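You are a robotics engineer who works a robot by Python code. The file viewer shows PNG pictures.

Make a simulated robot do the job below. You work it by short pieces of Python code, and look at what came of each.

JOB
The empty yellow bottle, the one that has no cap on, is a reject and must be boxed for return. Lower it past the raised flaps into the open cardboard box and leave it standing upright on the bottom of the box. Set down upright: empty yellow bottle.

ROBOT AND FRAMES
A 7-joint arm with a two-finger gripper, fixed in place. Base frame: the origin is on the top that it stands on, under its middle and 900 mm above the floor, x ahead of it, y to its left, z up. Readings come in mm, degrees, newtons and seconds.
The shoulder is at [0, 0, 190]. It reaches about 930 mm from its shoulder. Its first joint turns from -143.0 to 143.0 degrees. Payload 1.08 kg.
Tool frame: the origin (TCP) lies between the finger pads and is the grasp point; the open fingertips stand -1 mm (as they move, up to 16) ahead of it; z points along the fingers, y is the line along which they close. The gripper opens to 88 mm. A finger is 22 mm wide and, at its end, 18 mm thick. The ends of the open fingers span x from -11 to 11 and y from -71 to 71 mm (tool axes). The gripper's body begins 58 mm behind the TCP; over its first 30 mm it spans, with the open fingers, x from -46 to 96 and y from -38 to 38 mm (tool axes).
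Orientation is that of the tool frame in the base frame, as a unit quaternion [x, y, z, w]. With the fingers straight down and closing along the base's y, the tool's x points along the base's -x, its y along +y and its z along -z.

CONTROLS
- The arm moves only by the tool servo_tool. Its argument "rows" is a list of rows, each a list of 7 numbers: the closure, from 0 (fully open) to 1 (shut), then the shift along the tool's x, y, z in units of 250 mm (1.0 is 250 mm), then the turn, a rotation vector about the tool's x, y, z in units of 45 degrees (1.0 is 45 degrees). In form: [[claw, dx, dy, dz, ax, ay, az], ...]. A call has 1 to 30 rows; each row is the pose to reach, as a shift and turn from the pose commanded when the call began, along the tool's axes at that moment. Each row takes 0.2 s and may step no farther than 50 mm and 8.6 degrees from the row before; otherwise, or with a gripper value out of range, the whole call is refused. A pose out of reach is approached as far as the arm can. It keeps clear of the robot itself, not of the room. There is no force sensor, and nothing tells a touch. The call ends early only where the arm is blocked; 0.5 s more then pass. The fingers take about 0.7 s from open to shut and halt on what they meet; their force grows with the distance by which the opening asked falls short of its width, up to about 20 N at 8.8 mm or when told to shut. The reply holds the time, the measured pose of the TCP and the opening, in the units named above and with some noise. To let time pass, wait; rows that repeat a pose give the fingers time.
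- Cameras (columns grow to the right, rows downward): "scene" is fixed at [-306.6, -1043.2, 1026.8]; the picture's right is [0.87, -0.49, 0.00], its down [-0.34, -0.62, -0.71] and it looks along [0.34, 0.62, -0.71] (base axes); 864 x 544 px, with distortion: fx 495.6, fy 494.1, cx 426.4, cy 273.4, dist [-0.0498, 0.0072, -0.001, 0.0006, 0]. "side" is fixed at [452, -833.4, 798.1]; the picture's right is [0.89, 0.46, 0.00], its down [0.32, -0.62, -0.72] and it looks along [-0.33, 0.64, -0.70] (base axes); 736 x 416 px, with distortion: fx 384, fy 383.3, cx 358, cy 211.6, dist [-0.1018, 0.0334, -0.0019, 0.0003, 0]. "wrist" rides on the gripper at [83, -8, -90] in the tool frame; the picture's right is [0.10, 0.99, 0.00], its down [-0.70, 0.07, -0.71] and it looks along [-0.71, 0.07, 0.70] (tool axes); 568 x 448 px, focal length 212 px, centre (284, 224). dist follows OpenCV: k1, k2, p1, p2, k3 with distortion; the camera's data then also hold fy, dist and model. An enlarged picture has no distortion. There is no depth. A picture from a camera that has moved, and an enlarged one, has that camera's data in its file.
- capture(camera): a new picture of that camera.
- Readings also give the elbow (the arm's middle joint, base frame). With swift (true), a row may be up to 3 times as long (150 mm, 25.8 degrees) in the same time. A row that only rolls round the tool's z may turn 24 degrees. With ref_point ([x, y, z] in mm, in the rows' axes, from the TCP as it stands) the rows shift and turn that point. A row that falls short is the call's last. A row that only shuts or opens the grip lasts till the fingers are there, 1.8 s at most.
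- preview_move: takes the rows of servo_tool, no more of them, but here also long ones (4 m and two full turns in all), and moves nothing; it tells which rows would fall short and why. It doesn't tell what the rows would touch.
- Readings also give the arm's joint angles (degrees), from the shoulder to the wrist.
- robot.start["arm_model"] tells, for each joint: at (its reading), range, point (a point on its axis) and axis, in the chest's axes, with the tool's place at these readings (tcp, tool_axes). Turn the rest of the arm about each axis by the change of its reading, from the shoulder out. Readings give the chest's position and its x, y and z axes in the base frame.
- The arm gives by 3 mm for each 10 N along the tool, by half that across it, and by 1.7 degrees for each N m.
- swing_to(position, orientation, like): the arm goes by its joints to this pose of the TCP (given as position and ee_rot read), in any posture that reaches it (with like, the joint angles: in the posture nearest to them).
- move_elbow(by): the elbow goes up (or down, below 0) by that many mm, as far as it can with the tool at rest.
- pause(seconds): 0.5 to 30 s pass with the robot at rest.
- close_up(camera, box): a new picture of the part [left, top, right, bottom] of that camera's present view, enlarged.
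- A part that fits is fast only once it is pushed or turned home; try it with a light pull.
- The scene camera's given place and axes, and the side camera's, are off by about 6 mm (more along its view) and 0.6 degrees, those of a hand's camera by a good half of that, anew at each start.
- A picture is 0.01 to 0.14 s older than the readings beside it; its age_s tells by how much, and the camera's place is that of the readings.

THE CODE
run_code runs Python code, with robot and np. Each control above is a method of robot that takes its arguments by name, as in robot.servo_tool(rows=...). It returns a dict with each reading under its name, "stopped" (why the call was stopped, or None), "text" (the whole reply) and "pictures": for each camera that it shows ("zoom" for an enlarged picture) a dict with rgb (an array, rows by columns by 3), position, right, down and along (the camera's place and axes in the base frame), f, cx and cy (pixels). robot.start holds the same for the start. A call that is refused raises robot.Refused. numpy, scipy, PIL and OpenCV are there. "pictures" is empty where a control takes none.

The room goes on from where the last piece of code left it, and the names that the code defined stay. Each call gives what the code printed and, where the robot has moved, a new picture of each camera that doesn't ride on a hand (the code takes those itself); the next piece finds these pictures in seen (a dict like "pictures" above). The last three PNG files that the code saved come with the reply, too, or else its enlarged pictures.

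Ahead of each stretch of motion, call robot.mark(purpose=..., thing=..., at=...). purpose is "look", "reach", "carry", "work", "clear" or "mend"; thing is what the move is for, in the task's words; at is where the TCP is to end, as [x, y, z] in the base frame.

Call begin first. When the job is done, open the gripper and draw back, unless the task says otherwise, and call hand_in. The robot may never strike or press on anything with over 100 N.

Request:
begin()

```text
The code runs in /workdir/runs/start0.
clock: 0.0
position: [457.5, -154.5, 303.0]
ee_rot: [-0.001, 1.0, 0.0, 0.001]
grip_width: 88.2
joint angles: [19.1, 13.5, -0.3, 13.7, 0.4, 28.2, -18.8]
elbow: [284.1, -95.1, 566.2]
chest position: [1.0, 0.6, 276.0]
chest axes: [[1.0, -0.0004, 0.0], [0.0004, 1.0, 0.0], [0.0, 0.0, 1.0]]
at 0 s; pictures: scene, side
```

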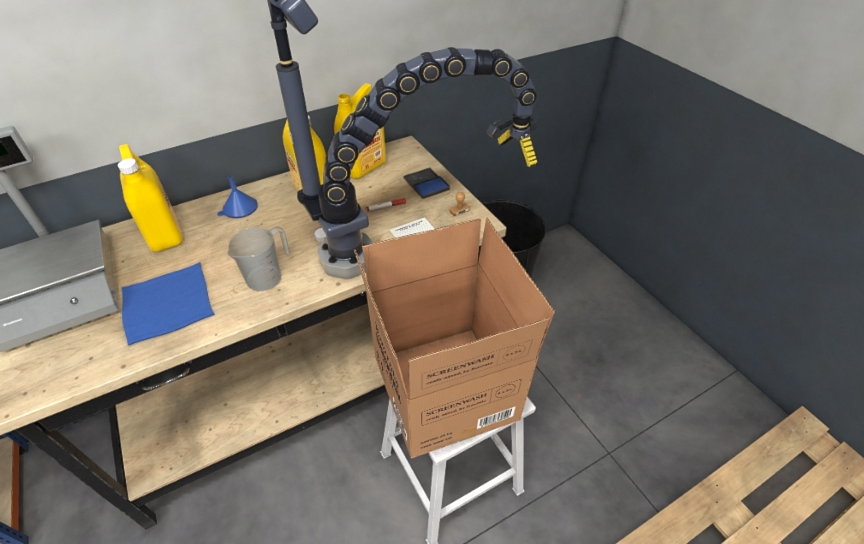

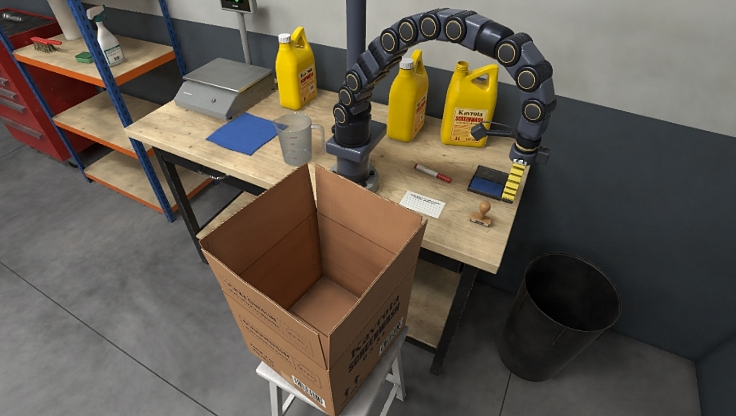

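```python
import pprint
pprint.pprint({k:v for k,v in robot.start.items() if k!='pictures'})
for k,v in robot.start['pictures'].items():
    print(k,{a:b for a,b in v.items() if a!='rgb'}, v['rgb'].shape)
from PIL import Image
z1=robot.close_up(camera='side',box=[420,40,540,160])
z2=robot.close_up(camera='scene',box=[300,70,420,190])
print(z1['text'])
print({a:b for a,b in z1['pictures']['zoom'].items() if a!='rgb'}, z1['pictures']['zoom']['rgb'].shape)
```

```text
{'arm_model': {'at': [19.09, 13.54, -0.27, 13.68, 0.41, 28.22, -18.76],
               'axis': [[0.0, 0.0, -1.0],
                        [0.9811, 2.8351, 0.0],
                        [1.4345, -0.4964, -1.3022],
                        [1.2851, 3.7878, -0.0282],
                        [0.9427, -0.3205, -0.0931],
                        [0.9658, 2.8403, 0.0002],
                        [0.0002, 0.0, -1.0]],
               'point': [[0.0, 0.0, -85.0],
                         [36.5, -12.6, 104.4],
                         [105.6, -36.3, 189.5],
                         [285.3, -96.4, 293.9],
                         [338.1, -114.4, 288.7],
                         [458.0, -155.2, 203.3],
                         [458.0, -155.2, 143.3]],
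               'range': [[-141.0, 141.0],
                         [-24.0, 37.0],
                         [-36.0, 36.0],
                         [-17.0, 37.0],
                         [-164.0, 164.0],
                         [-39.0, 39.0],
                         [-172.0, 172.0]],
               'slides': [False, False, False, False, False, False, False],
               'tcp': [458.0, -155.2, 28.4],
               'tool_axes': [[-1.0, 0.0004, -0.0002],
                             [0.0004, 1.0, 0.0],
                             [0.0002, 0.0, -1.0]]},
 'chest axes': [[1.0, -0.0004, 0.0], [0.0004, 1.0, 0.0], [0.0, 0.0, 1.0]],
 'chest position': [1.0, 0.6, 276.0],
 'clock': 0.0,
 'ee_rot': [-0.001, 1.0, 0.0, 0.001],
 'elbow': [284.1, -95.1, 566.2],
 'grip_width': 88.2,
 'joint angles': [19.1, 13.5, -0.3, 13.7, 0.4, 28.2, -18.8],
 'position': [457.5, -154.5, 303.0],
 'stopped': None,
 'text': 'clock: 0.0\n'
         'position: [457.5, -154.5, 303.0]\n'
         'ee_rot: [-0.001, 1.0, 0.0, 0.001]\n'
         'grip_width: 88.2\n'
         'joint angles: [19.1, 13.5, -0.3, 13.7, 0.4, 28.2, -18.8]\n'
         'elbow: [284.1, -95.1, 566.2]\n'
         'chest position: [1.0, 0.6, 276.0]\n'
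         'chest axes: [[1.0, -0.0004, 0.0], [0.0004, 1.0, 0.0], [0.0, 0.0, '
         '1.0]]'}
scene {'position': array([ -306.6, -1043.2,  1026.8]), 'right': array([ 0.8744, -0.4852,  0.    ]), 'down': array([-0.3427, -0.6176, -0.7079]), 'along': array([ 0.3435,  0.619 , -0.7063]), 'f': 495.6, 'cx': 426.4, 'cy': 273.4, 'fy': 494.1, 'dist': array([-0.0498,  0.0072, -0.001 ,  0.0006,  0.    ]), 'model': 'radial', 'age_s': 0.117} (544, 864, 3)
wrist {'position': array([ 374.5, -164.5,  392.3]), 'right': array([-1.036e-01,  9.946e-01,  4.000e-04]), 'down': array([0.7014, 0.0728, 0.7091]), 'along': array([ 0.7052,  0.0737, -0.7051]), 'f': 211.9, 'cx': 284.0, 'cy': 224.0, 'age_s': 0.037} (448, 568, 3)
side {'position': array([ 452. , -833.4,  798.1]), 'right': array([0.8877, 0.4604, 0.    ]), 'down': array([ 0.3213, -0.6195, -0.7163]), 'along': array([-0.3298,  0.6358, -0.6978]), 'f': 384.0, 'cx': 358.0, 'cy': 211.6, 'fy': 383.3, 'dist': array([-0.1018,  0.0334, -0.0019,  0.0003,  0.    ]), 'model': 'radial', 'age_s': 0.109} (416, 736, 3)
3.29 times; it has an f, cx and cy of its own
{'position': array([ 452. , -833.4,  798.1]), 'right': array([0.8877, 0.4604, 0.    ]), 'down': array([ 0.3213, -0.6195, -0.7163]), 'along': array([-0.3298,  0.6358, -0.6978]), 'f': 1263.8, 'cx': -45.6, 'cy': 586.5, 'age_s': 0.109} (416, 736, 3)
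at 0 s; pictures: 002_zoom.png, 003_zoom.png
```

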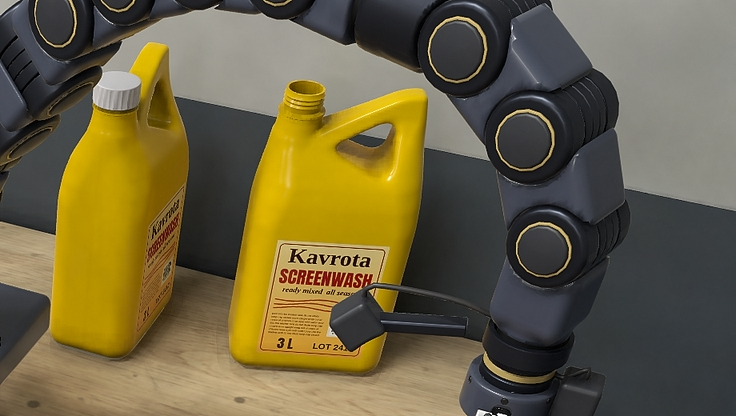

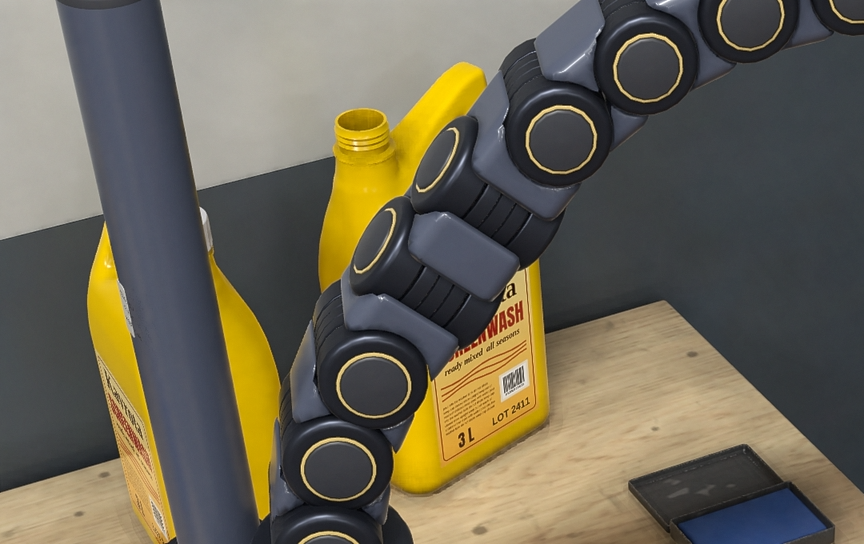

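```python
import cv2
from scipy.spatial.transform import Rotation as Rot
def save(p,name,scale=1):
    im=Image.fromarray(p['rgb'])
    if scale!=1: im=im.resize((int(im.width*scale),int(im.height*scale)),Image.LANCZOS)
    im.save(name)
def ray(p,u,v):
    fy=p.get('fy',p['f'])
    if 'dist' in p and p['dist'] is not None:
        K=np.array([[p['f'],0,p['cx']],[0,fy,p['cy']],[0,0,1]])
        x,y=cv2.undistortPoints(np.array([[[u,v]]],float),K,np.array(p['dist'],float))[0,0]
    else:
        x=(u-p['cx'])/p['f'];y=(v-p['cy'])/fy
    d=np.array(p['along'])+x*np.array(p['right'])+y*np.array(p['down'])
    return np.array(p['position'],float),d/np.linalg.norm(d)
def proj(p,X):
    X=np.atleast_2d(np.array(X,float))-np.array(p['position'])
    c=np.stack([X@p['right'],X@p['down'],X@p['along']],1)
    fy=p.get('fy',p['f'])
    K=np.array([[p['f'],0,p['cx']],[0,fy,p['cy']],[0,0,1]])
    d=np.array(p['dist'],float) if 'dist' in p else np.zeros(5)
    return cv2.projectPoints(c,np.zeros(3),np.zeros(3),K,d)[0][:,0]
def tri(*obs):
    A=np.zeros((3,3));b=np.zeros(3);R=[]
    for p,u,v in obs:
        o,d=ray(p,u,v);M=np.eye(3)-np.outer(d,d);A+=M;b+=M@o;R.append((o,M))
    X=np.linalg.solve(A,b)
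    return X.round(1),[round(float(np.linalg.norm(M@(X-o))),1) for o,M in R]
def onz(p,u,v,z):
    o,d=ray(p,u,v);return (o+d*(z-o[2])/d[2]).round(1)
S0=robot.start['pictures']
Z1=z1['pictures']['zoom'];Z2=z2['pictures']['zoom']
print('mouth',tri((Z1,305,89),(Z2,362,121)))
print('handle tip',tri((Z1,417,92),(Z2,468,66)))
for uv in [(230,357),(240,367),(365,377),(378,368)]: print(onz(Z1,*uv,0))
for uv in [(395,488),(420,496),(547,424)]: print(onz(Z2,*uv,0))
z3=robot.close_up(camera='side',box=[180,150,450,416]);Z3=z3['pictures']['zoom']
z4=robot.close_up(camera='scene',box=[340,200,570,470]);Z4=z4['pictures']['zoom']
save(Z3,'a.png',2);save(Z4,'b.png',2);save(S0['wrist'],'c.png',2)
```

```text
mouth (array([197. , 404.7, 303.2]), [15.1, 15.1])
handle tip (array([296. , 440. , 307.3]), [16.1, 16.1])
[178.5 359.7   0. ]
[194.5 346.1   0. ]
[321.5 390.6   0. ]
[329.9 414.2   0. ]
[193.4 424.6   0. ]
[206.7 404.1   0. ]
[343.8 450.6   0. ]
at 0 s; pictures: a.png, b.png, c.png
```

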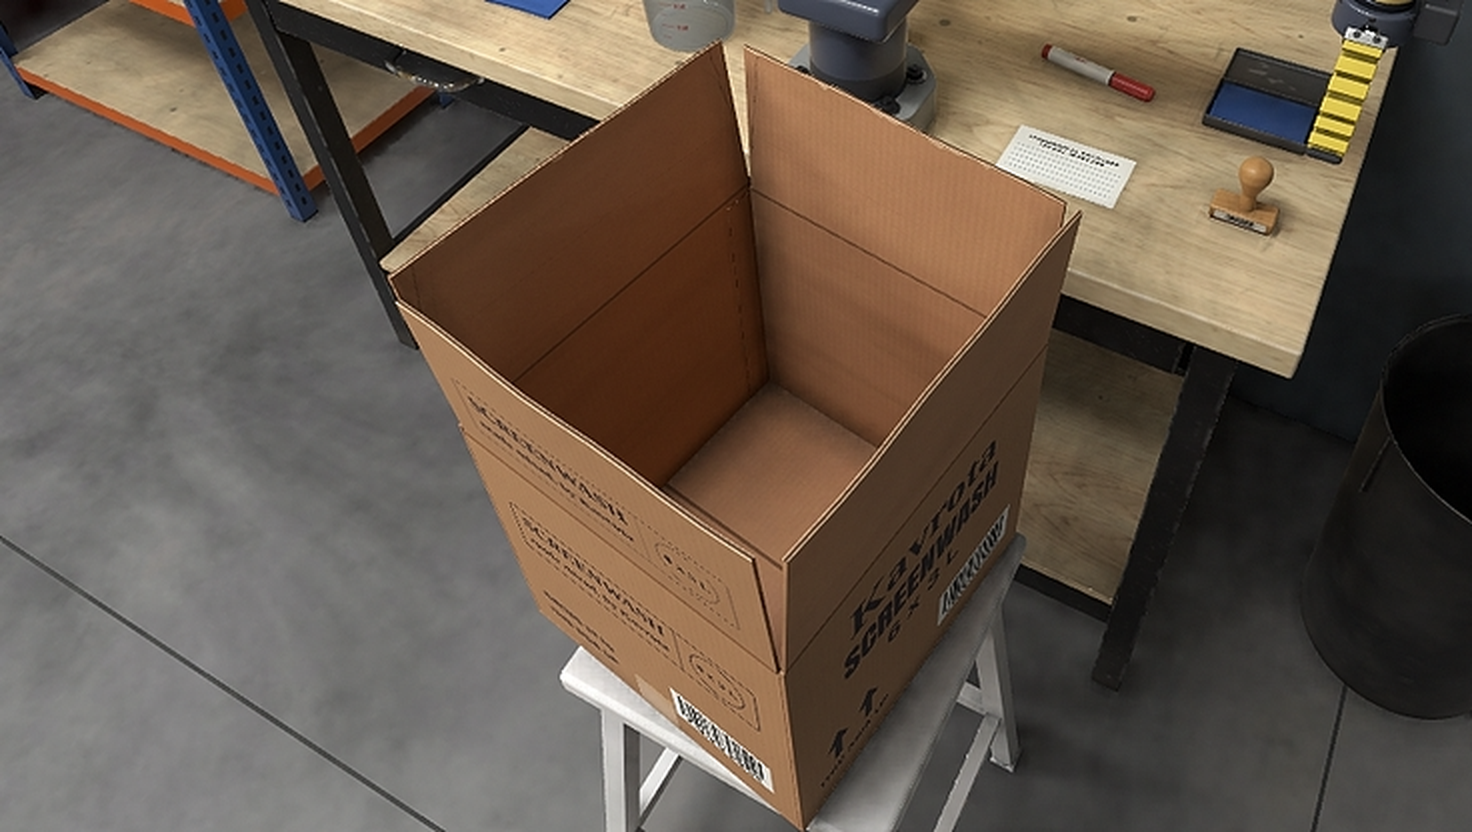

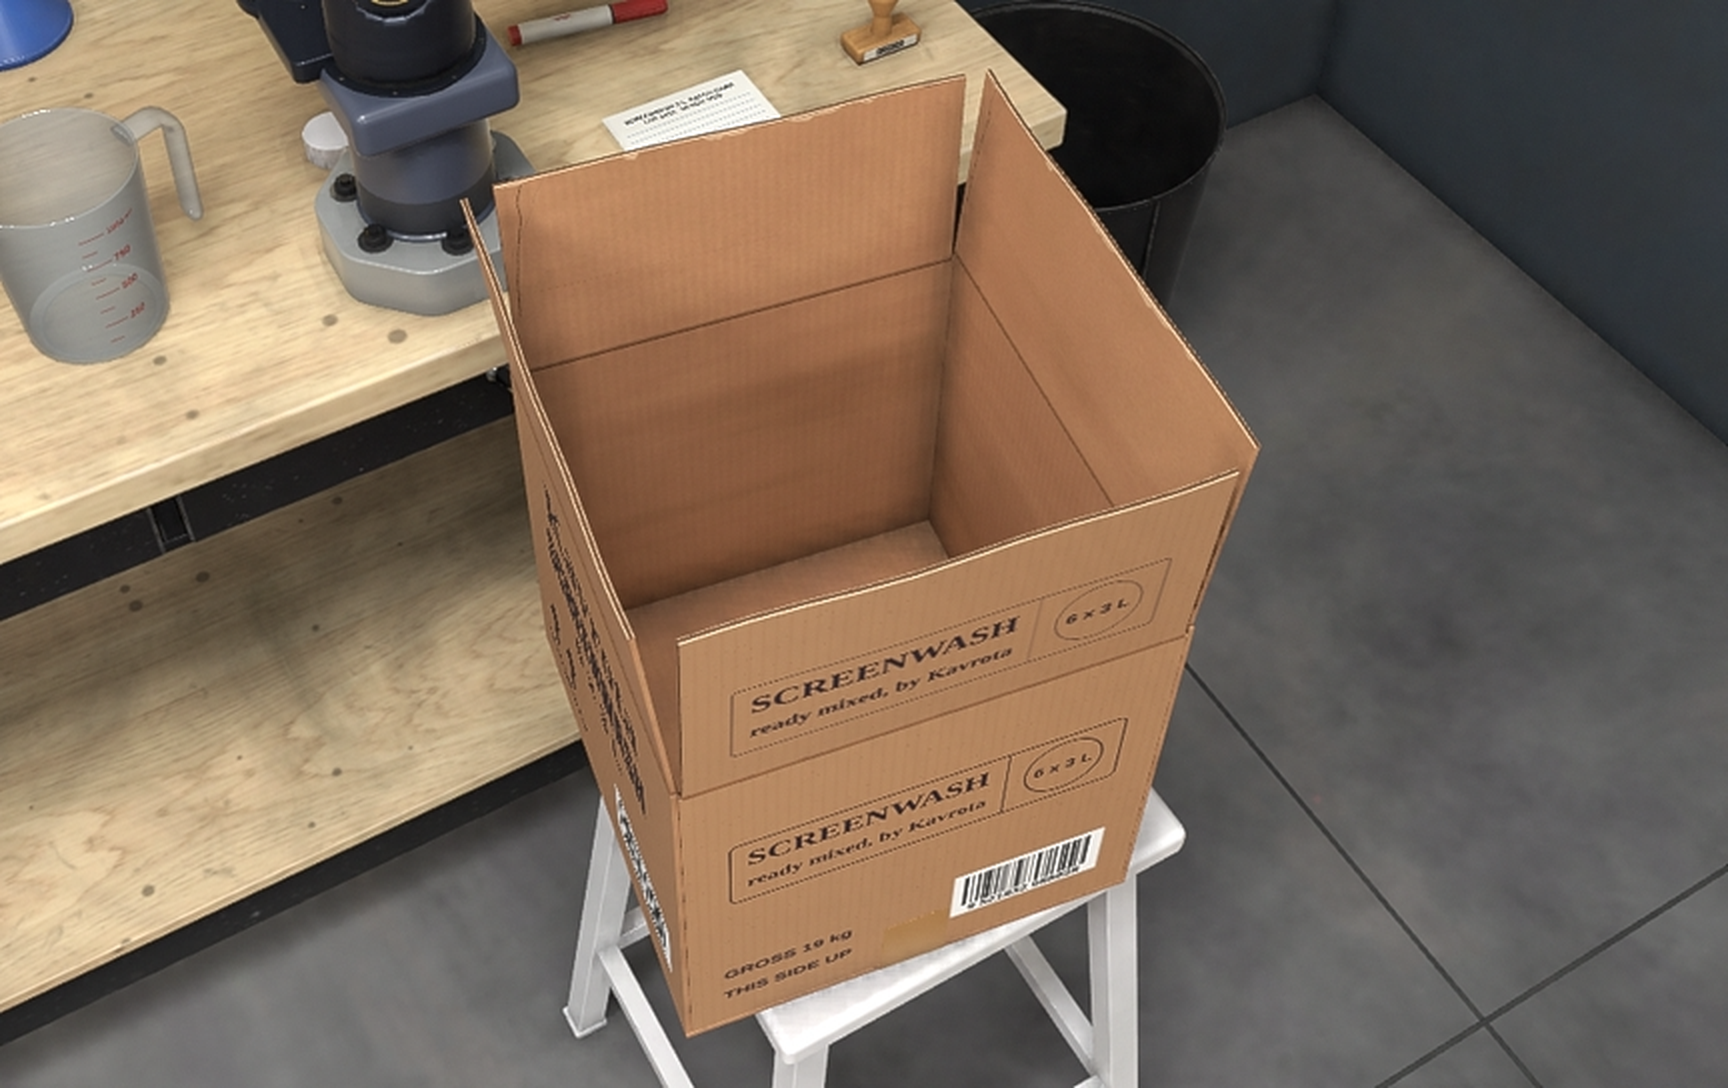

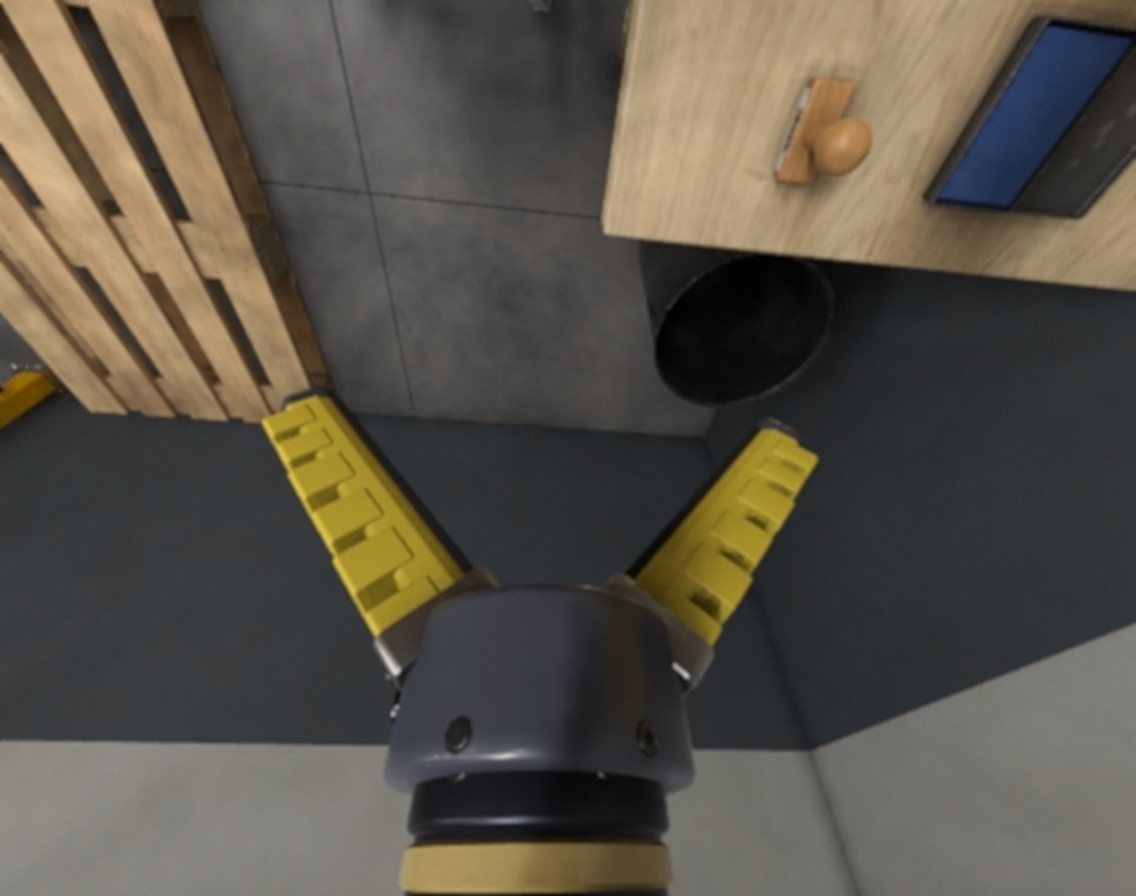

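```python
Z5=robot.close_up(camera='scene',box=[380,150,524,240])['pictures']['zoom']
Z6=robot.close_up(camera='side',box=[390,150,550,280])['pictures']['zoom']
W0=robot.capture(camera='wrist')['pictures']['wrist']
Z7=robot.close_up(camera='wrist',box=[280,0,568,160])['pictures']['zoom']
save(Z5,'a.png',1.5);save(Z6,'b.png',2);save(Z7,'c.png',2)
```

```text
at 0 s; pictures: a.png, b.png, c.png
```

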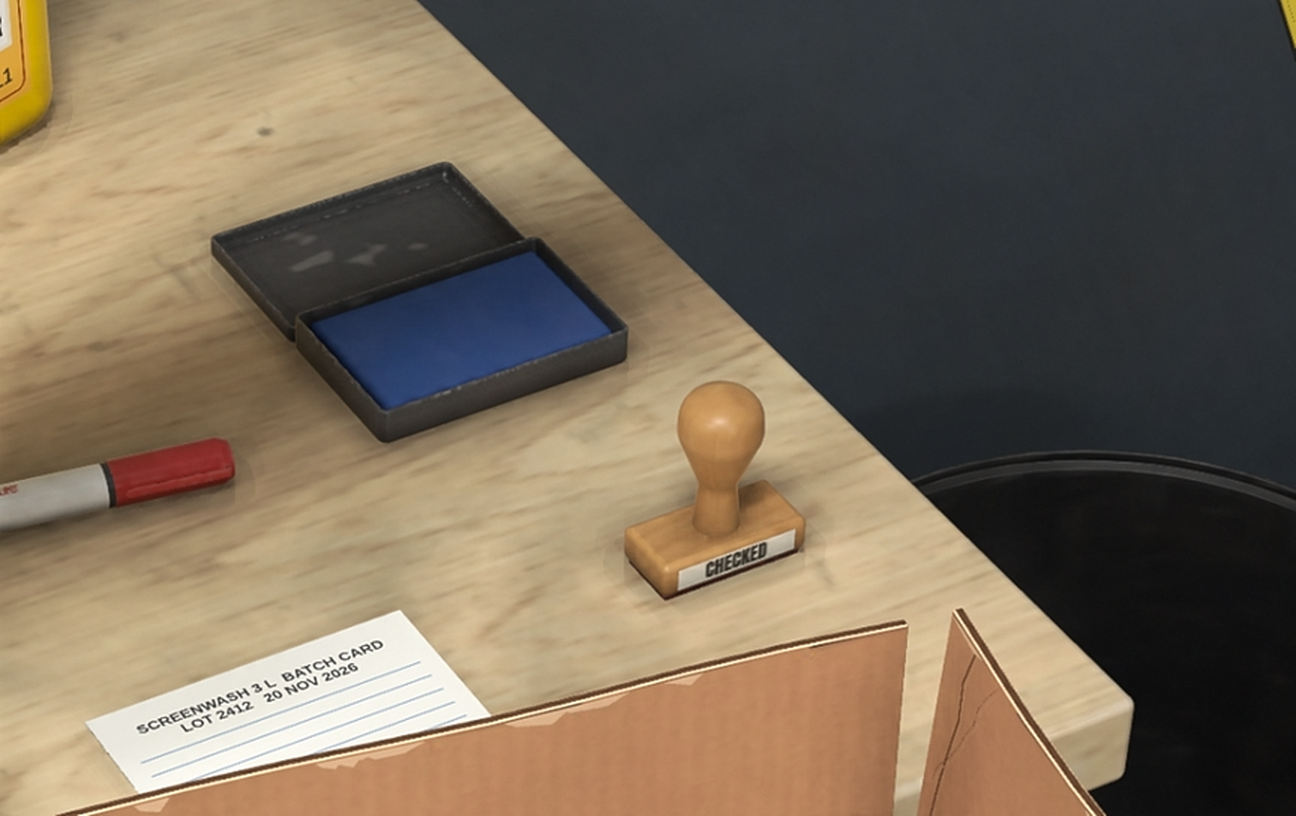

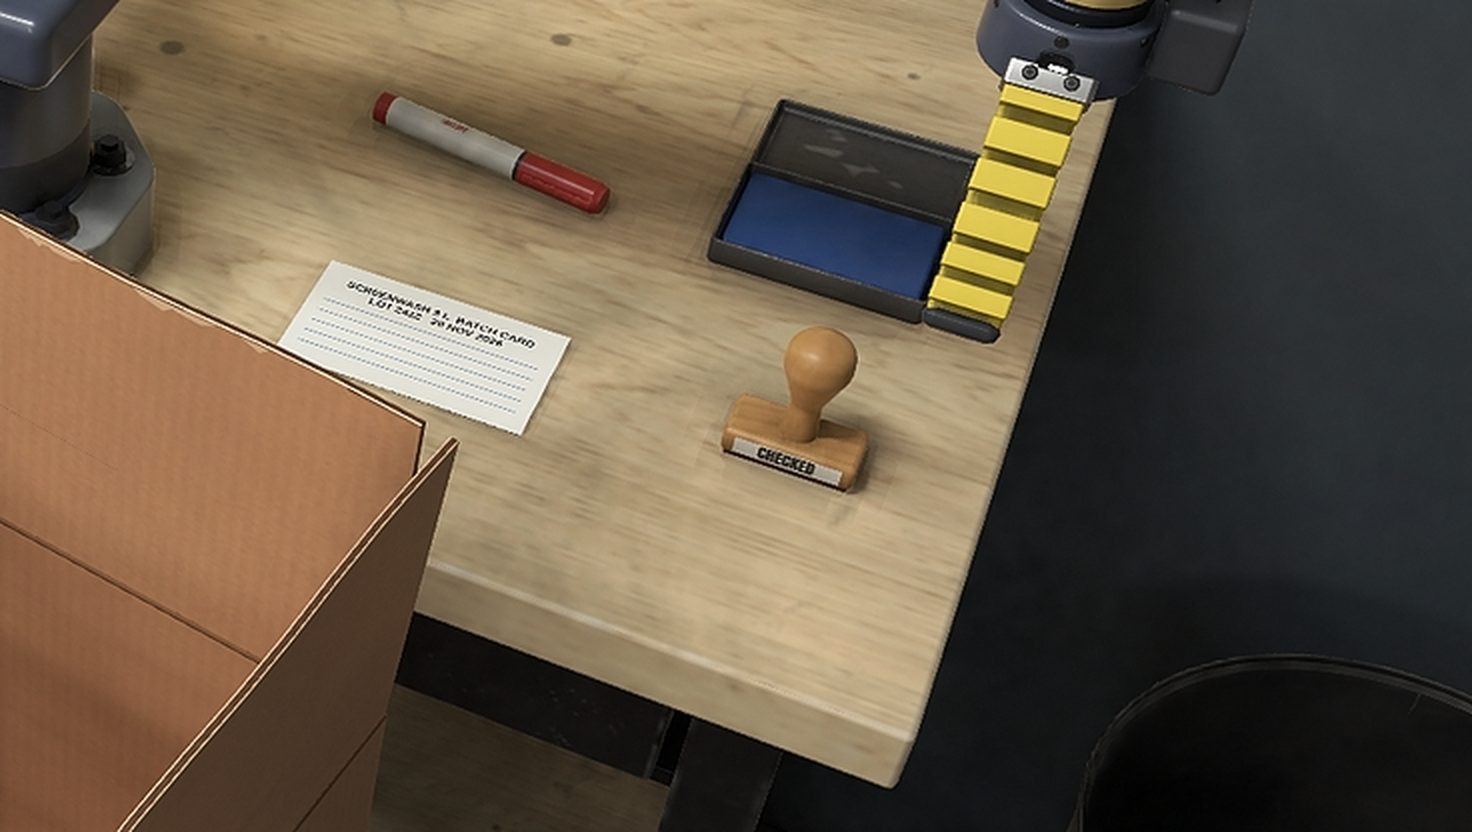

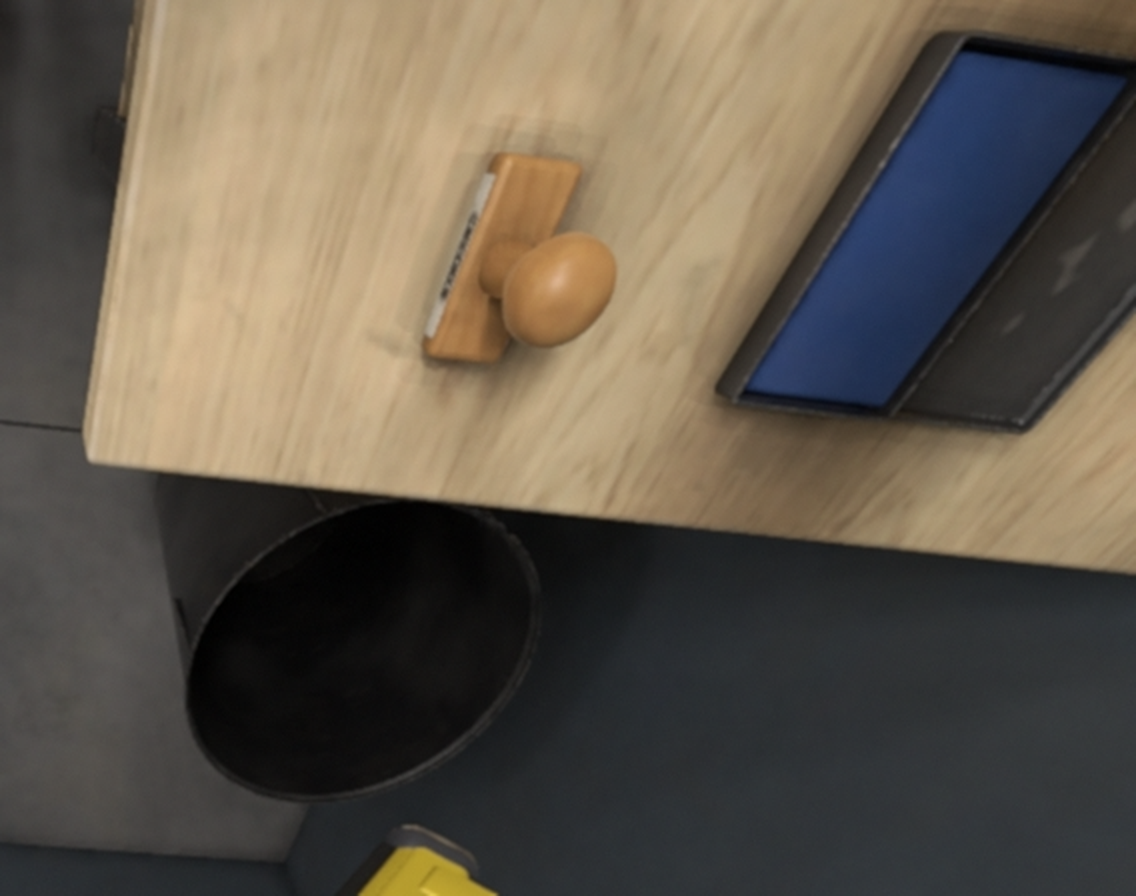

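```python
Z8=robot.close_up(camera='scene',box=[460,90,604,180])['pictures']['zoom']
Z9=robot.close_up(camera='scene',box=[270,190,414,280])['pictures']['zoom']
Z10=robot.close_up(camera='side',box=[300,110,420,200])['pictures']['zoom']
save(Z8,'a.png',1.5);save(Z9,'b.png',1.5);save(Z10,'c.png',2)
```

```text
at 0 s; pictures: a.png, b.png, c.png
```

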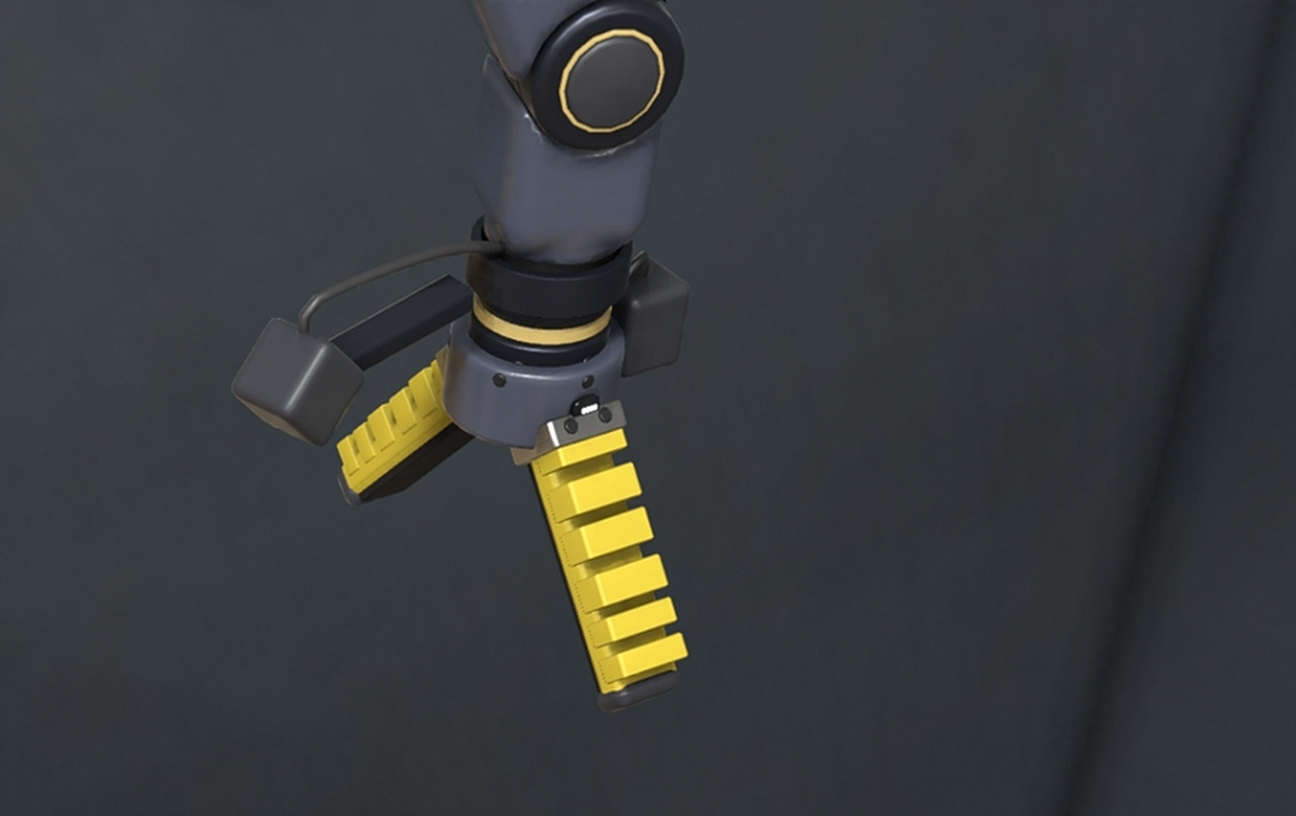

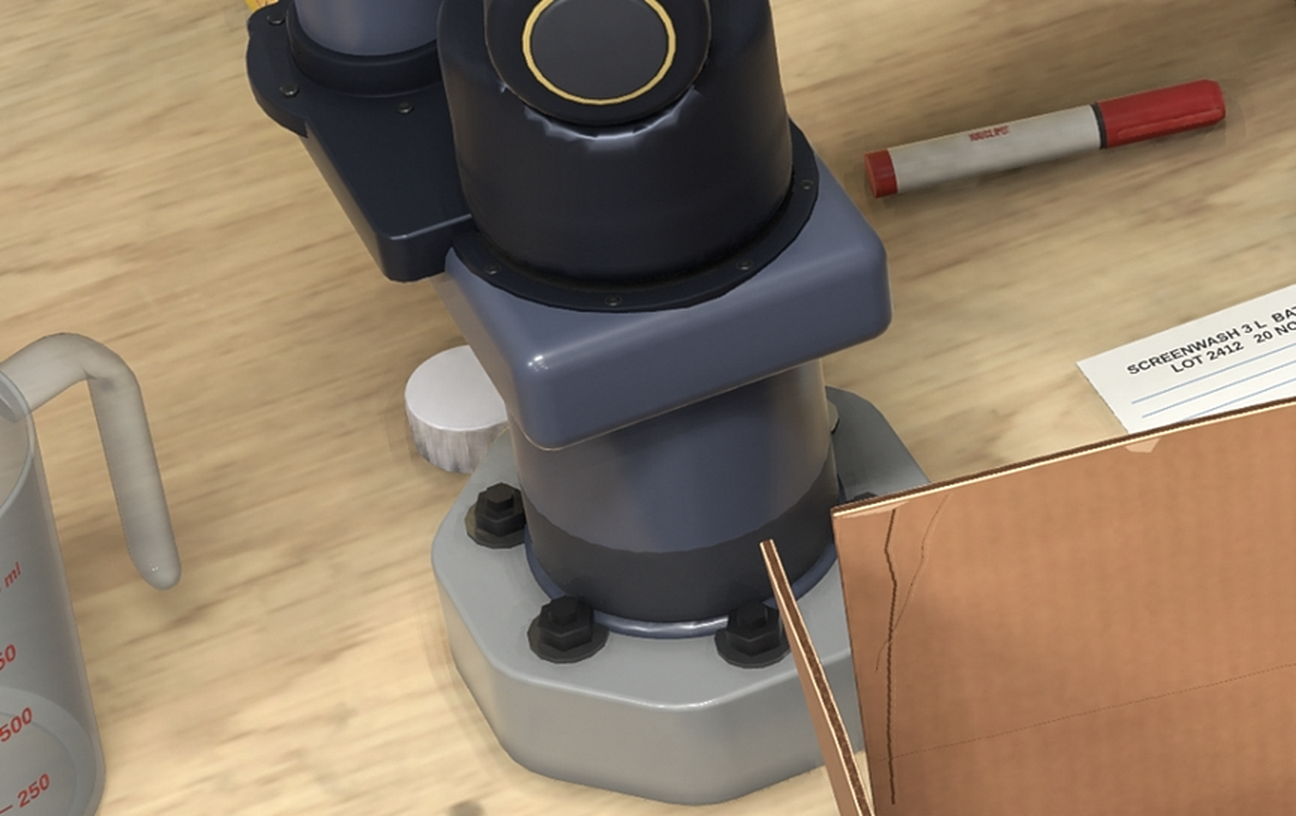

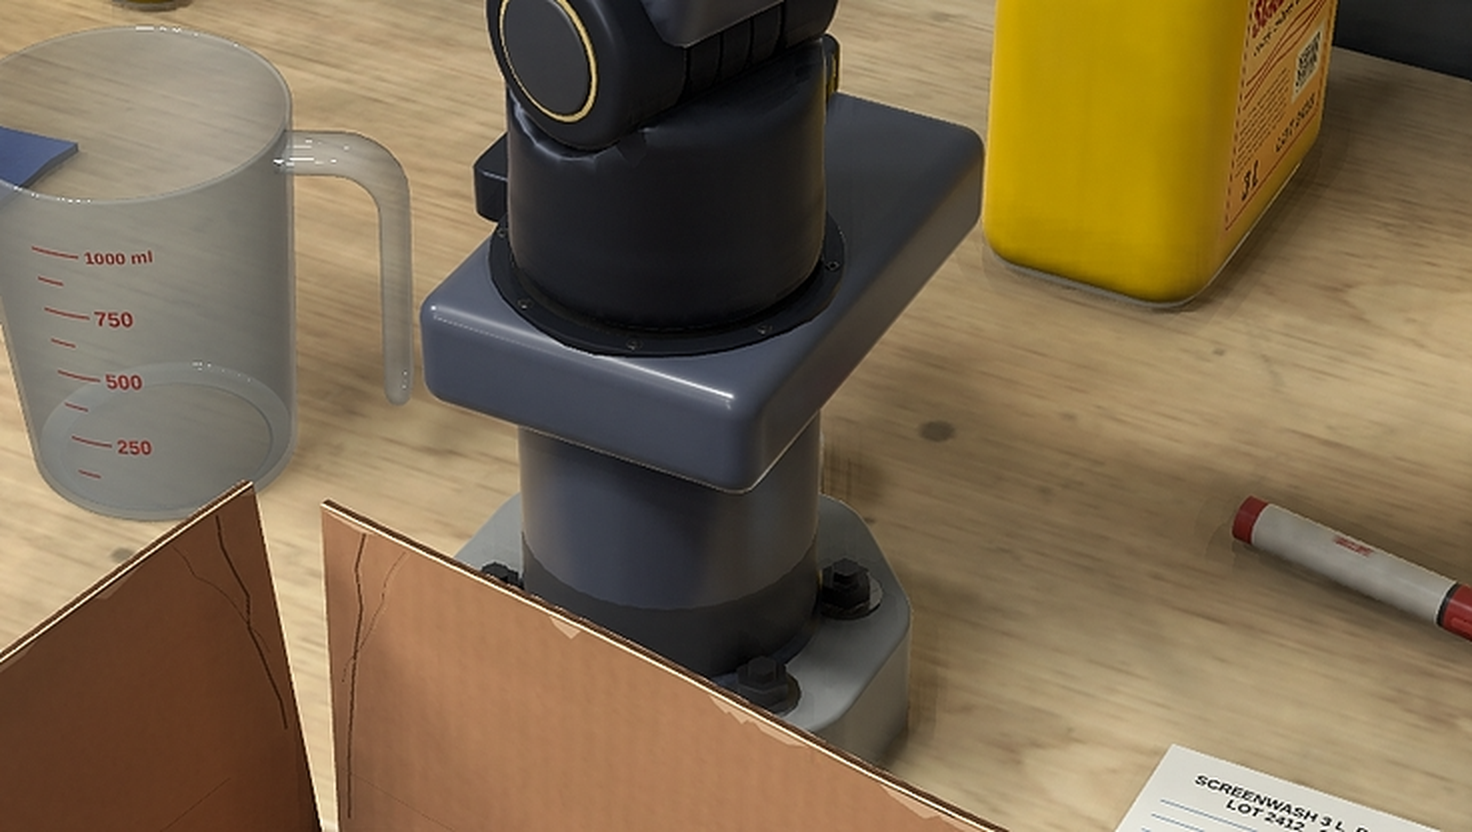

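```python
from scipy.optimize import least_squares
def O(cam,p,u,v,s=1,sig=1.0): return (cam,p,(u+.5)/s-.5,(v+.5)/s-.5,sig)
pts={
 'mouth':([O('side',Z1,305,89),O('scene',Z2,362,121)],None),
 'knob':([O('scene',Z5,721,424,1.5),O('side',Z6,821,361,2),O('wrist',Z7,560,289,2)],None),
 'tcorner':([O('scene',Z5,1131,702,1.5),O('side',Z6,913,742,2),O('wrist',Z7,95,462,2,2)],(None,None,-1,1.5)),
 'card1':([O('scene',Z5,86,722,1.5),O('side',Z6,333,261,2)],(None,None,0.3,0.5)),
 'card2':([O('scene',Z5,400,610,1.5),O('side',Z6,571,338,2)],(None,None,0.3,0.5)),
 'knot':([O('scene',Z5,264,131,1.5),O('side',Z6,913,76,2,30)],(None,None,0,0.5)),
 'padFL':([O('scene',Z5,386,408,1.5),O('side',Z6,722,237,2),O('wrist',Z7,960,50,2,2)],None),
 'padFR':([O('scene',Z5,612,333,1.5),O('side',Z6,921,299,2),O('wrist',Z7,745,392,2,2)],None),
 'lidBL':([O('scene',Z5,213,238,1.5),O('side',Z6,782,101,2)],None),
 'fl_far_l':([O('scene',Z9,834,510,1.5),O('side',Z10,324,502,2)],None),
 'fl_left_far':([O('scene',Z9,767,542,1.5),O('side',Z10,249,483,2)],None),
 'fl_far_r':([O('scene',Z5,906,623,1.5),O('side',Z6,423,424,2)],None),
 'fl_right_far':([O('scene',Z5,958,610,1.5),O('side',Z6,456,439,2)],None),
 'fl_right_near':([O('scene',Z4,1259,447,2),O('side',Z3,787,561,2)],None),
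 'fl_near_r':([O('scene',Z4,1237,472,2),O('side',Z3,753,557,2)],None),
 'fl_near_l':([O('scene',Z4,679,640,2),O('side',Z3,398,301,2)],None),
 'fl_left_near':([O('scene',Z4,631,639,2),O('side',Z3,390,275,2)],None),
 'rim_near_r':([O('scene',Z4,1191,629,2),O('side',Z3,781,673,2)],None),
 'rim_near_l':([O('scene',Z4,681,797,2),O('side',Z3,461,426,2)],None),
 'bot_near_r':([O('scene',Z4,1124,881,2),O('side',Z3,806,829,2,3)],None),
 'bot_near_l':([O('scene',Z4,691,1036,2),O('side',Z3,540,612,2,2)],None),
 'screwL':([O('scene',Z8,571,426,1.5),O('side',Z6,1030,72,2)],None),
 'screwR':([O('scene',Z8,605,414,1.5),O('side',Z6,1072,83,2)],None),
 'tip':([O('scene',Z8,641,693,1.5,3),O('side',Z6,961,326,2,3)],(457.5,None,None,1.0)),
 'floorX':([O('scene',S0['scene'],609,454),O('wrist',S0['wrist'],370,193,2)],(None,None,-900,2)),
}
base={'scene':S0['scene'],'side':S0['side'],'wrist':S0['wrist']}
cams=['scene','side','wrist']
def corr(p,c):
    R=Rot.from_rotvec(np.radians(c[3:6])).as_matrix()
    q=dict(p);q['position']=np.array(p['position'])+c[:3]
    for k in ('right','down','along'): q[k]=R@np.array(p[k])
    return q
names=list(pts)
def unpack(x): return {c:x[6*i:6*i+6] for i,c in enumerate(cams)},{n:x[18+3*i:21+3*i] for i,n in enumerate(names)}
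def res(x,verbose=False):
    C,P=unpack(x);r=[]
    for c in cams:
        k=.6 if c=='wrist' else 1
        al=base[c]['along'];t=C[c][:3];ta=t@al
        r+=list((t-ta*al)/(5*k))+[ta/(9*k)]+list(C[c][3:]/(.5*k))
    for n in names:
        obs,con=pts[n];e=[]
        for cam,p,u,v,sig in obs:
            d=(proj(corr(p,C[cam]),P[n])[0]-[u,v]);e.append(d.round(1));r+=list(d/sig)
        if con:
            for j in range(3):
                if con[j] is not None: r.append((P[n][j]-con[j])/con[3])
        if verbose: print(n,P[n].round(1),e)
    r.append(((P['screwL'][0]+P['screwR'][0])/2-457.5)/1.0)
    # robot column axis (x=y=0): silhouette mid points
    for cam,p,u,v,s in [('side',Z10,671,545,2),('scene',Z9,674,470,1.5)]:
        o,d=ray(corr(p,C[cam]),u/s,v/s);n=np.cross(d,[0,0,1]);n/=np.linalg.norm(n)
        r.append(o@n/1.0)
        if verbose: print('column',cam,o@n)
    return np.array(r)
x0=np.concatenate([np.zeros(18)]+[tri(*[(o[1],o[2],o[3]) for o in pts[n][0]])[0] for n in names])
sol=least_squares(res,x0,loss='soft_l1',x_scale='jac')
C,P=unpack(sol.x);res(sol.x,True);print({k:v.round(2) for k,v in C.items()})
```

```text
mouth [191.  399.6 293. ] [array([ 0.1, -0.2]), array([0. , 0.2])]
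knob [409.3  27.2  59.9] [array([-0.1,  0.1]), array([-0.5, -0.2]), array([-0. ,  0.4])]
tcorner [ 498.4 -111.6   -3.1] [array([0.5, 0.1]), array([-0. , -1.9]), array([-0.4, -1.2])]
card1 [167.4  54.5   0.3] [array([ 0., -0.]), array([-0. , -0.1])]
card2 [293.6  55.1   0.4] [array([-0.2,  0.1]), array([0.4, 0.4])]
knot [393.9 352.    0. ] [array([-0.,  0.]), array([ 0.4, -0.1])]
padFL [339.6 148.8  12.7] [array([ 0.1, -0.2]), array([-0.3,  0.7]), array([1. , 0.3])]
padFR [439.7 151.   10.7] [array([-0. , -0.3]), array([-0. ,  0.7]), array([ 0.2, -0.8])]
lidBL [336.  284.4   7.8] [array([0. , 0.2]), array([ 0.1, -0.4])]
fl_far_l [ -11.3 -183.7  201.1] [array([0.1, 0.2]), array([ 0.1, -0.2])]
fl_left_far [ -33.1 -188.4  203. ] [array([-0. , -0.1]), array([-0. ,  0.1])]
fl_far_r [ 300.9 -236.1  201.5] [array([0. , 0.1]), array([ 0.1, -0.2])]
fl_right_far [ 314.8 -241.7  205. ] [array([-0.1, -0.2]), array([-0.1,  0.3])]
fl_right_near [ 264.9 -577.4  203.7] [array([-0., -0.]), array([-0.,  0.])]
fl_near_r [ 245.8 -583.1  200.4] [array([-0.2, -0.3]), array([-0.1,  0.3])]
fl_near_l [ -66.6 -535.2  202.1] [array([0.2, 0.4]), array([ 0.2, -0.6])]
fl_left_near [ -87.2 -522.3  202.3] [array([-0.2, -0.4]), array([-0.2,  0.6])]
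rim_near_r [ 251.4 -577.9   42.5] [array([0.1, 0.1]), array([ 0. , -0.1])]
rim_near_l [ -67.3 -530.    44. ] [array([-0.2, -0.3]), array([-0.1,  0.4])]
bot_near_r [ 255.6 -577.7 -272.3] [array([-0.1, -0.1]), array([-0.4,  1.2])]
bot_near_l [ -67.7 -530.1 -267.5] [array([0. , 0.1]), array([ 0.1, -0.4])]
screwL [ 451.3 -181.5  371.6] [array([-0., -0.]), array([0. , 0.1])]
screwR [ 463.5 -181.3  371.9] [array([0. , 0.1]), array([ 0.1, -0.2])]
tip [ 457.6 -222.6  304.5] [array([-0.1, -0.3]), array([-0.6,  0.3])]
floorX [ 750.3 -655.3 -900. ] [array([-0.2,  0.1]), array([-0.1,  0.3])]
column side -0.3037332729804987
column scene 0.43553632611323145
{'scene': array([-2.26,  2.86, -2.04, -0.81,  0.34, -0.  ]), 'side': array([ 0.14, -0.88,  1.18,  0.15, -0.1 ,  0.23]), 'wrist': array([-4.2 ,  1.82,  6.49,  0.3 ,  0.01,  0.02])}
at 0 s; pictures: none, as the robot has not moved
```

```python
def cz(cam,box): return corr(robot.close_up(camera=cam,box=box)['pictures']['zoom'],C[cam])
B1=cz('side',[440,52,510,112]);B2=cz('scene',[325,75,395,140]);B3=cz('side',[430,95,510,155])
save(B1,'a.png',2);save(B2,'b.png',1.5);save(B3,'c.png',2)
```

```text
at 0 s; pictures: a.png, b.png, c.png
```

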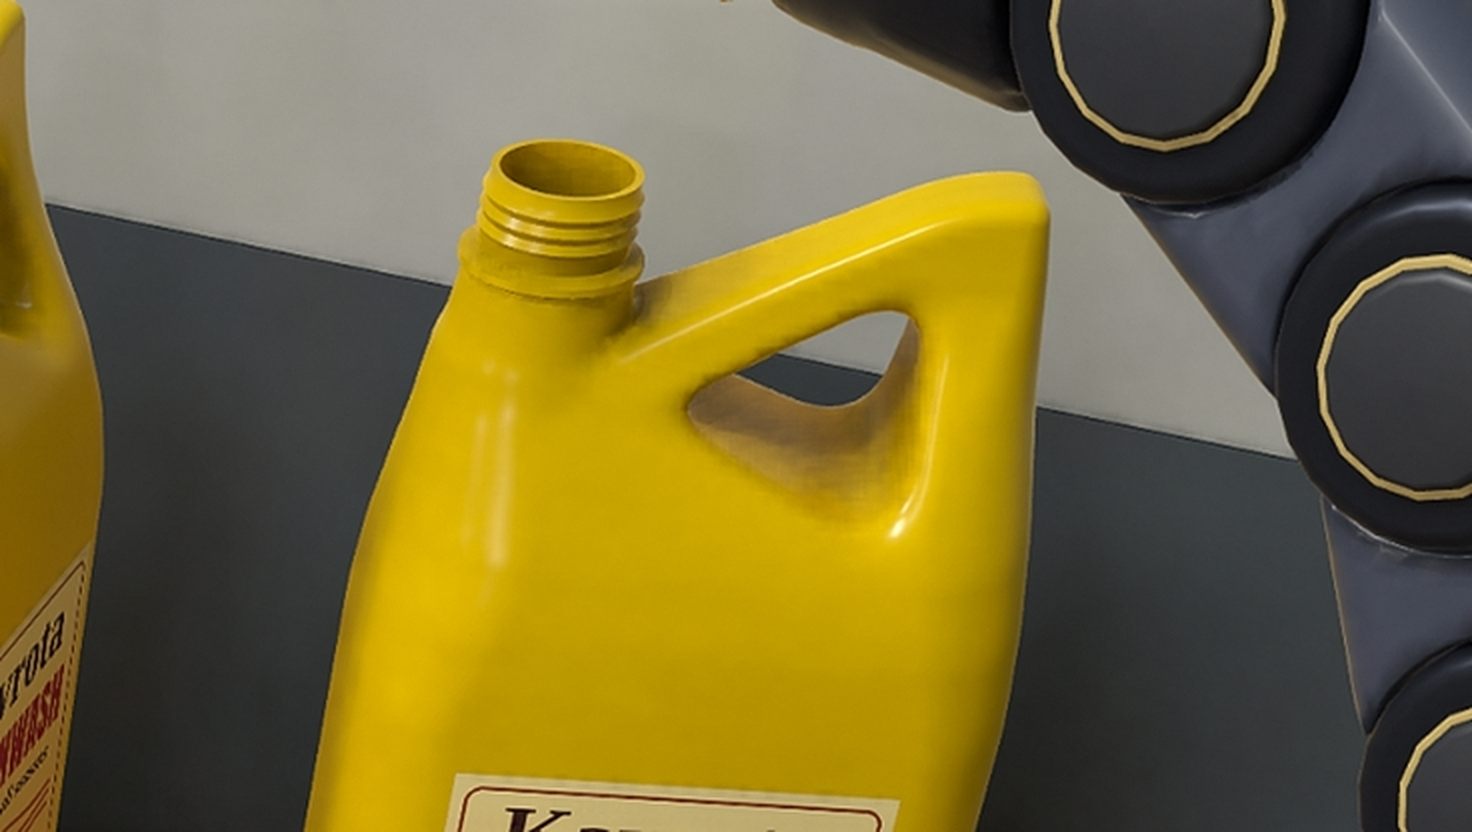

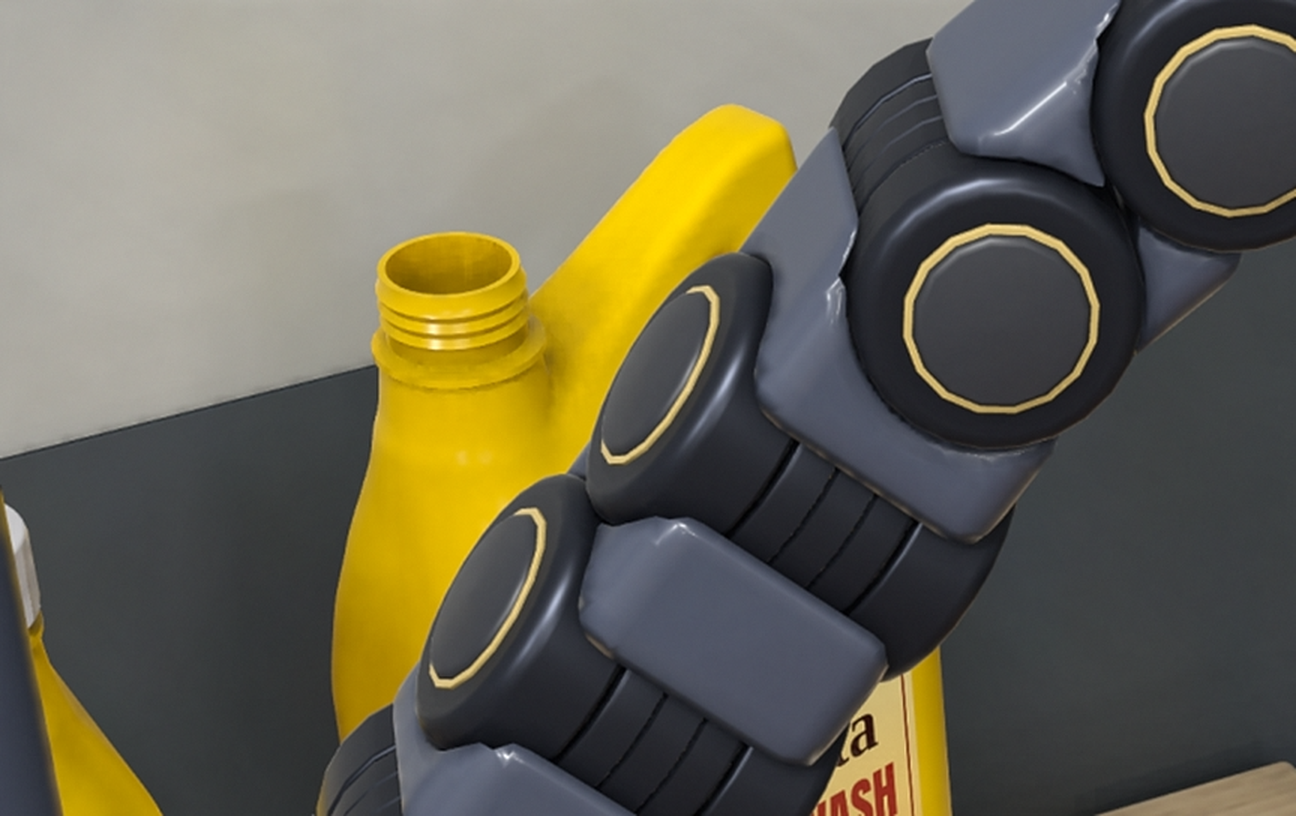

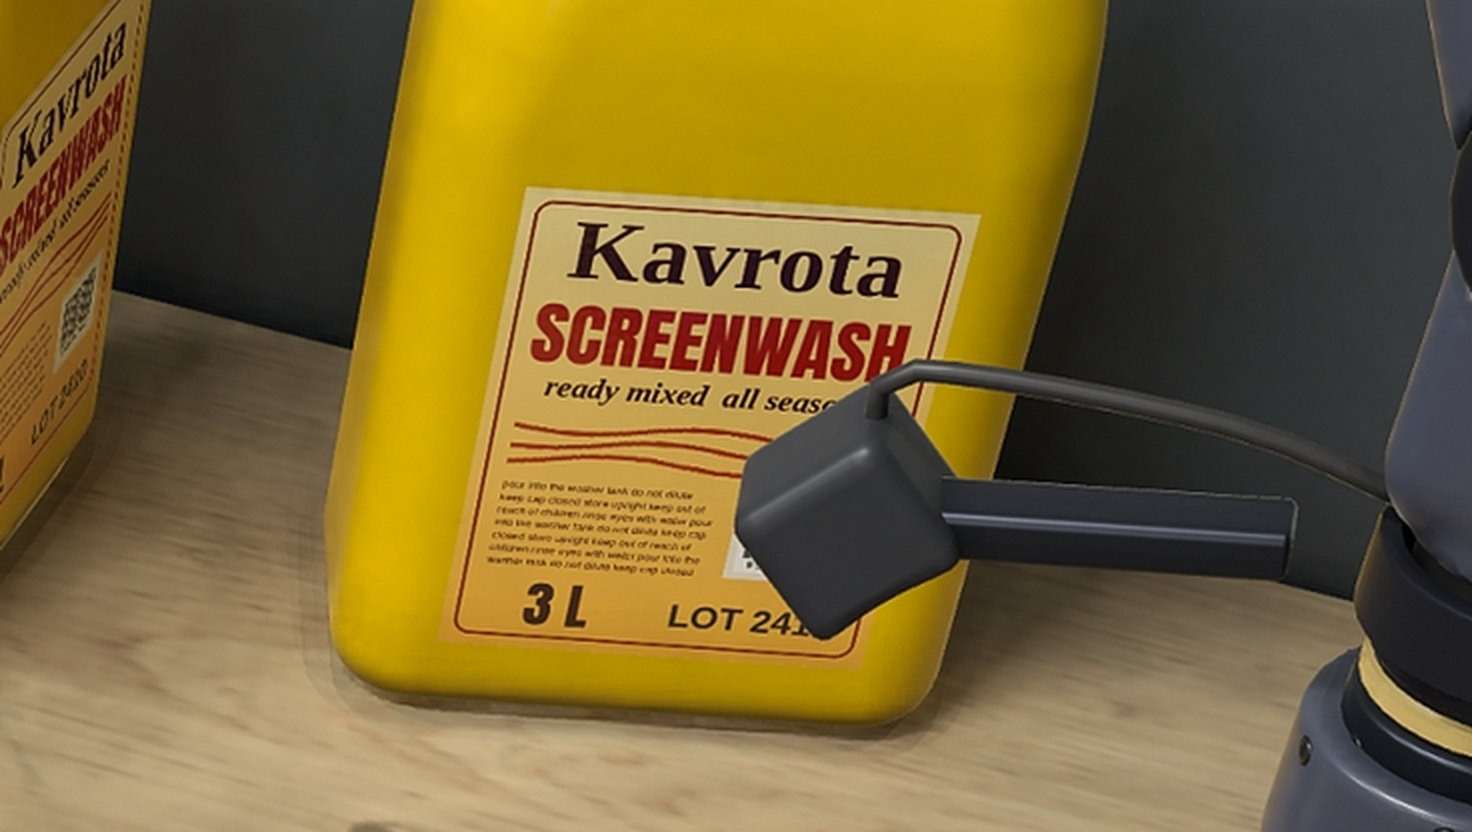

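```python
def ob(p,u,v,s): return (p,(u+.5)/s-.5,(v+.5)/s-.5)
M,e=tri(ob(B1,569,170,2),ob(B2,451,264,1.5));print('mouth',M,e)
print('handle top end',tri(ob(B1,1036,188,2),ob(B2,757,112,1.5)))
print('label TR',tri(ob(B3,981,215,2),ob(B2,912,672,1.5)))
# label edge direction
for z in (140,145,150):
    a=onz(*ob(B3,527,187,2),z);b=onz(*ob(B3,981,215,2),z);print(z,a,b,np.degrees(np.arctan2(*(b-a)[1::-1])))
a=onz(*ob(B3,420,706,2),2);b=onz(*ob(B3,850,726,2),2);print(a,b,np.degrees(np.arctan2(*(b-a)[1::-1])))
Z2c=corr(Z2,C['scene'])
a=onz(Z2c,430,492,2);b=onz(Z2c,540,432,2);print(a,b,np.degrees(np.arctan2(*(b-a)[1::-1])))
```

```text
mouth [191.5 401.4 293.4] [0.1, 0.1]
handle top end (array([295.6, 439.7, 295.3]), [0.1, 0.1])
label TR (array([307.4, 389.6, 155.4]), [3.6, 3.6])
140 [196.5 386.2 140. ] [303.7 426.8 140. ] 20.74324742707813
145 [198.5 376.9 145. ] [304.8 417.2 145. ] 20.762504974905724
150 [200.4 367.7 150. ] [305.9 407.6 150. ] 20.71657048669632
[202.5 353.3   2. ] [308.6 398.7   2. ] 23.165995353031477
[194.2 355.7   2. ] [307.5 389.9   2. ] 16.79662285258029
at 0 s; pictures: none, as the robot has not moved
```

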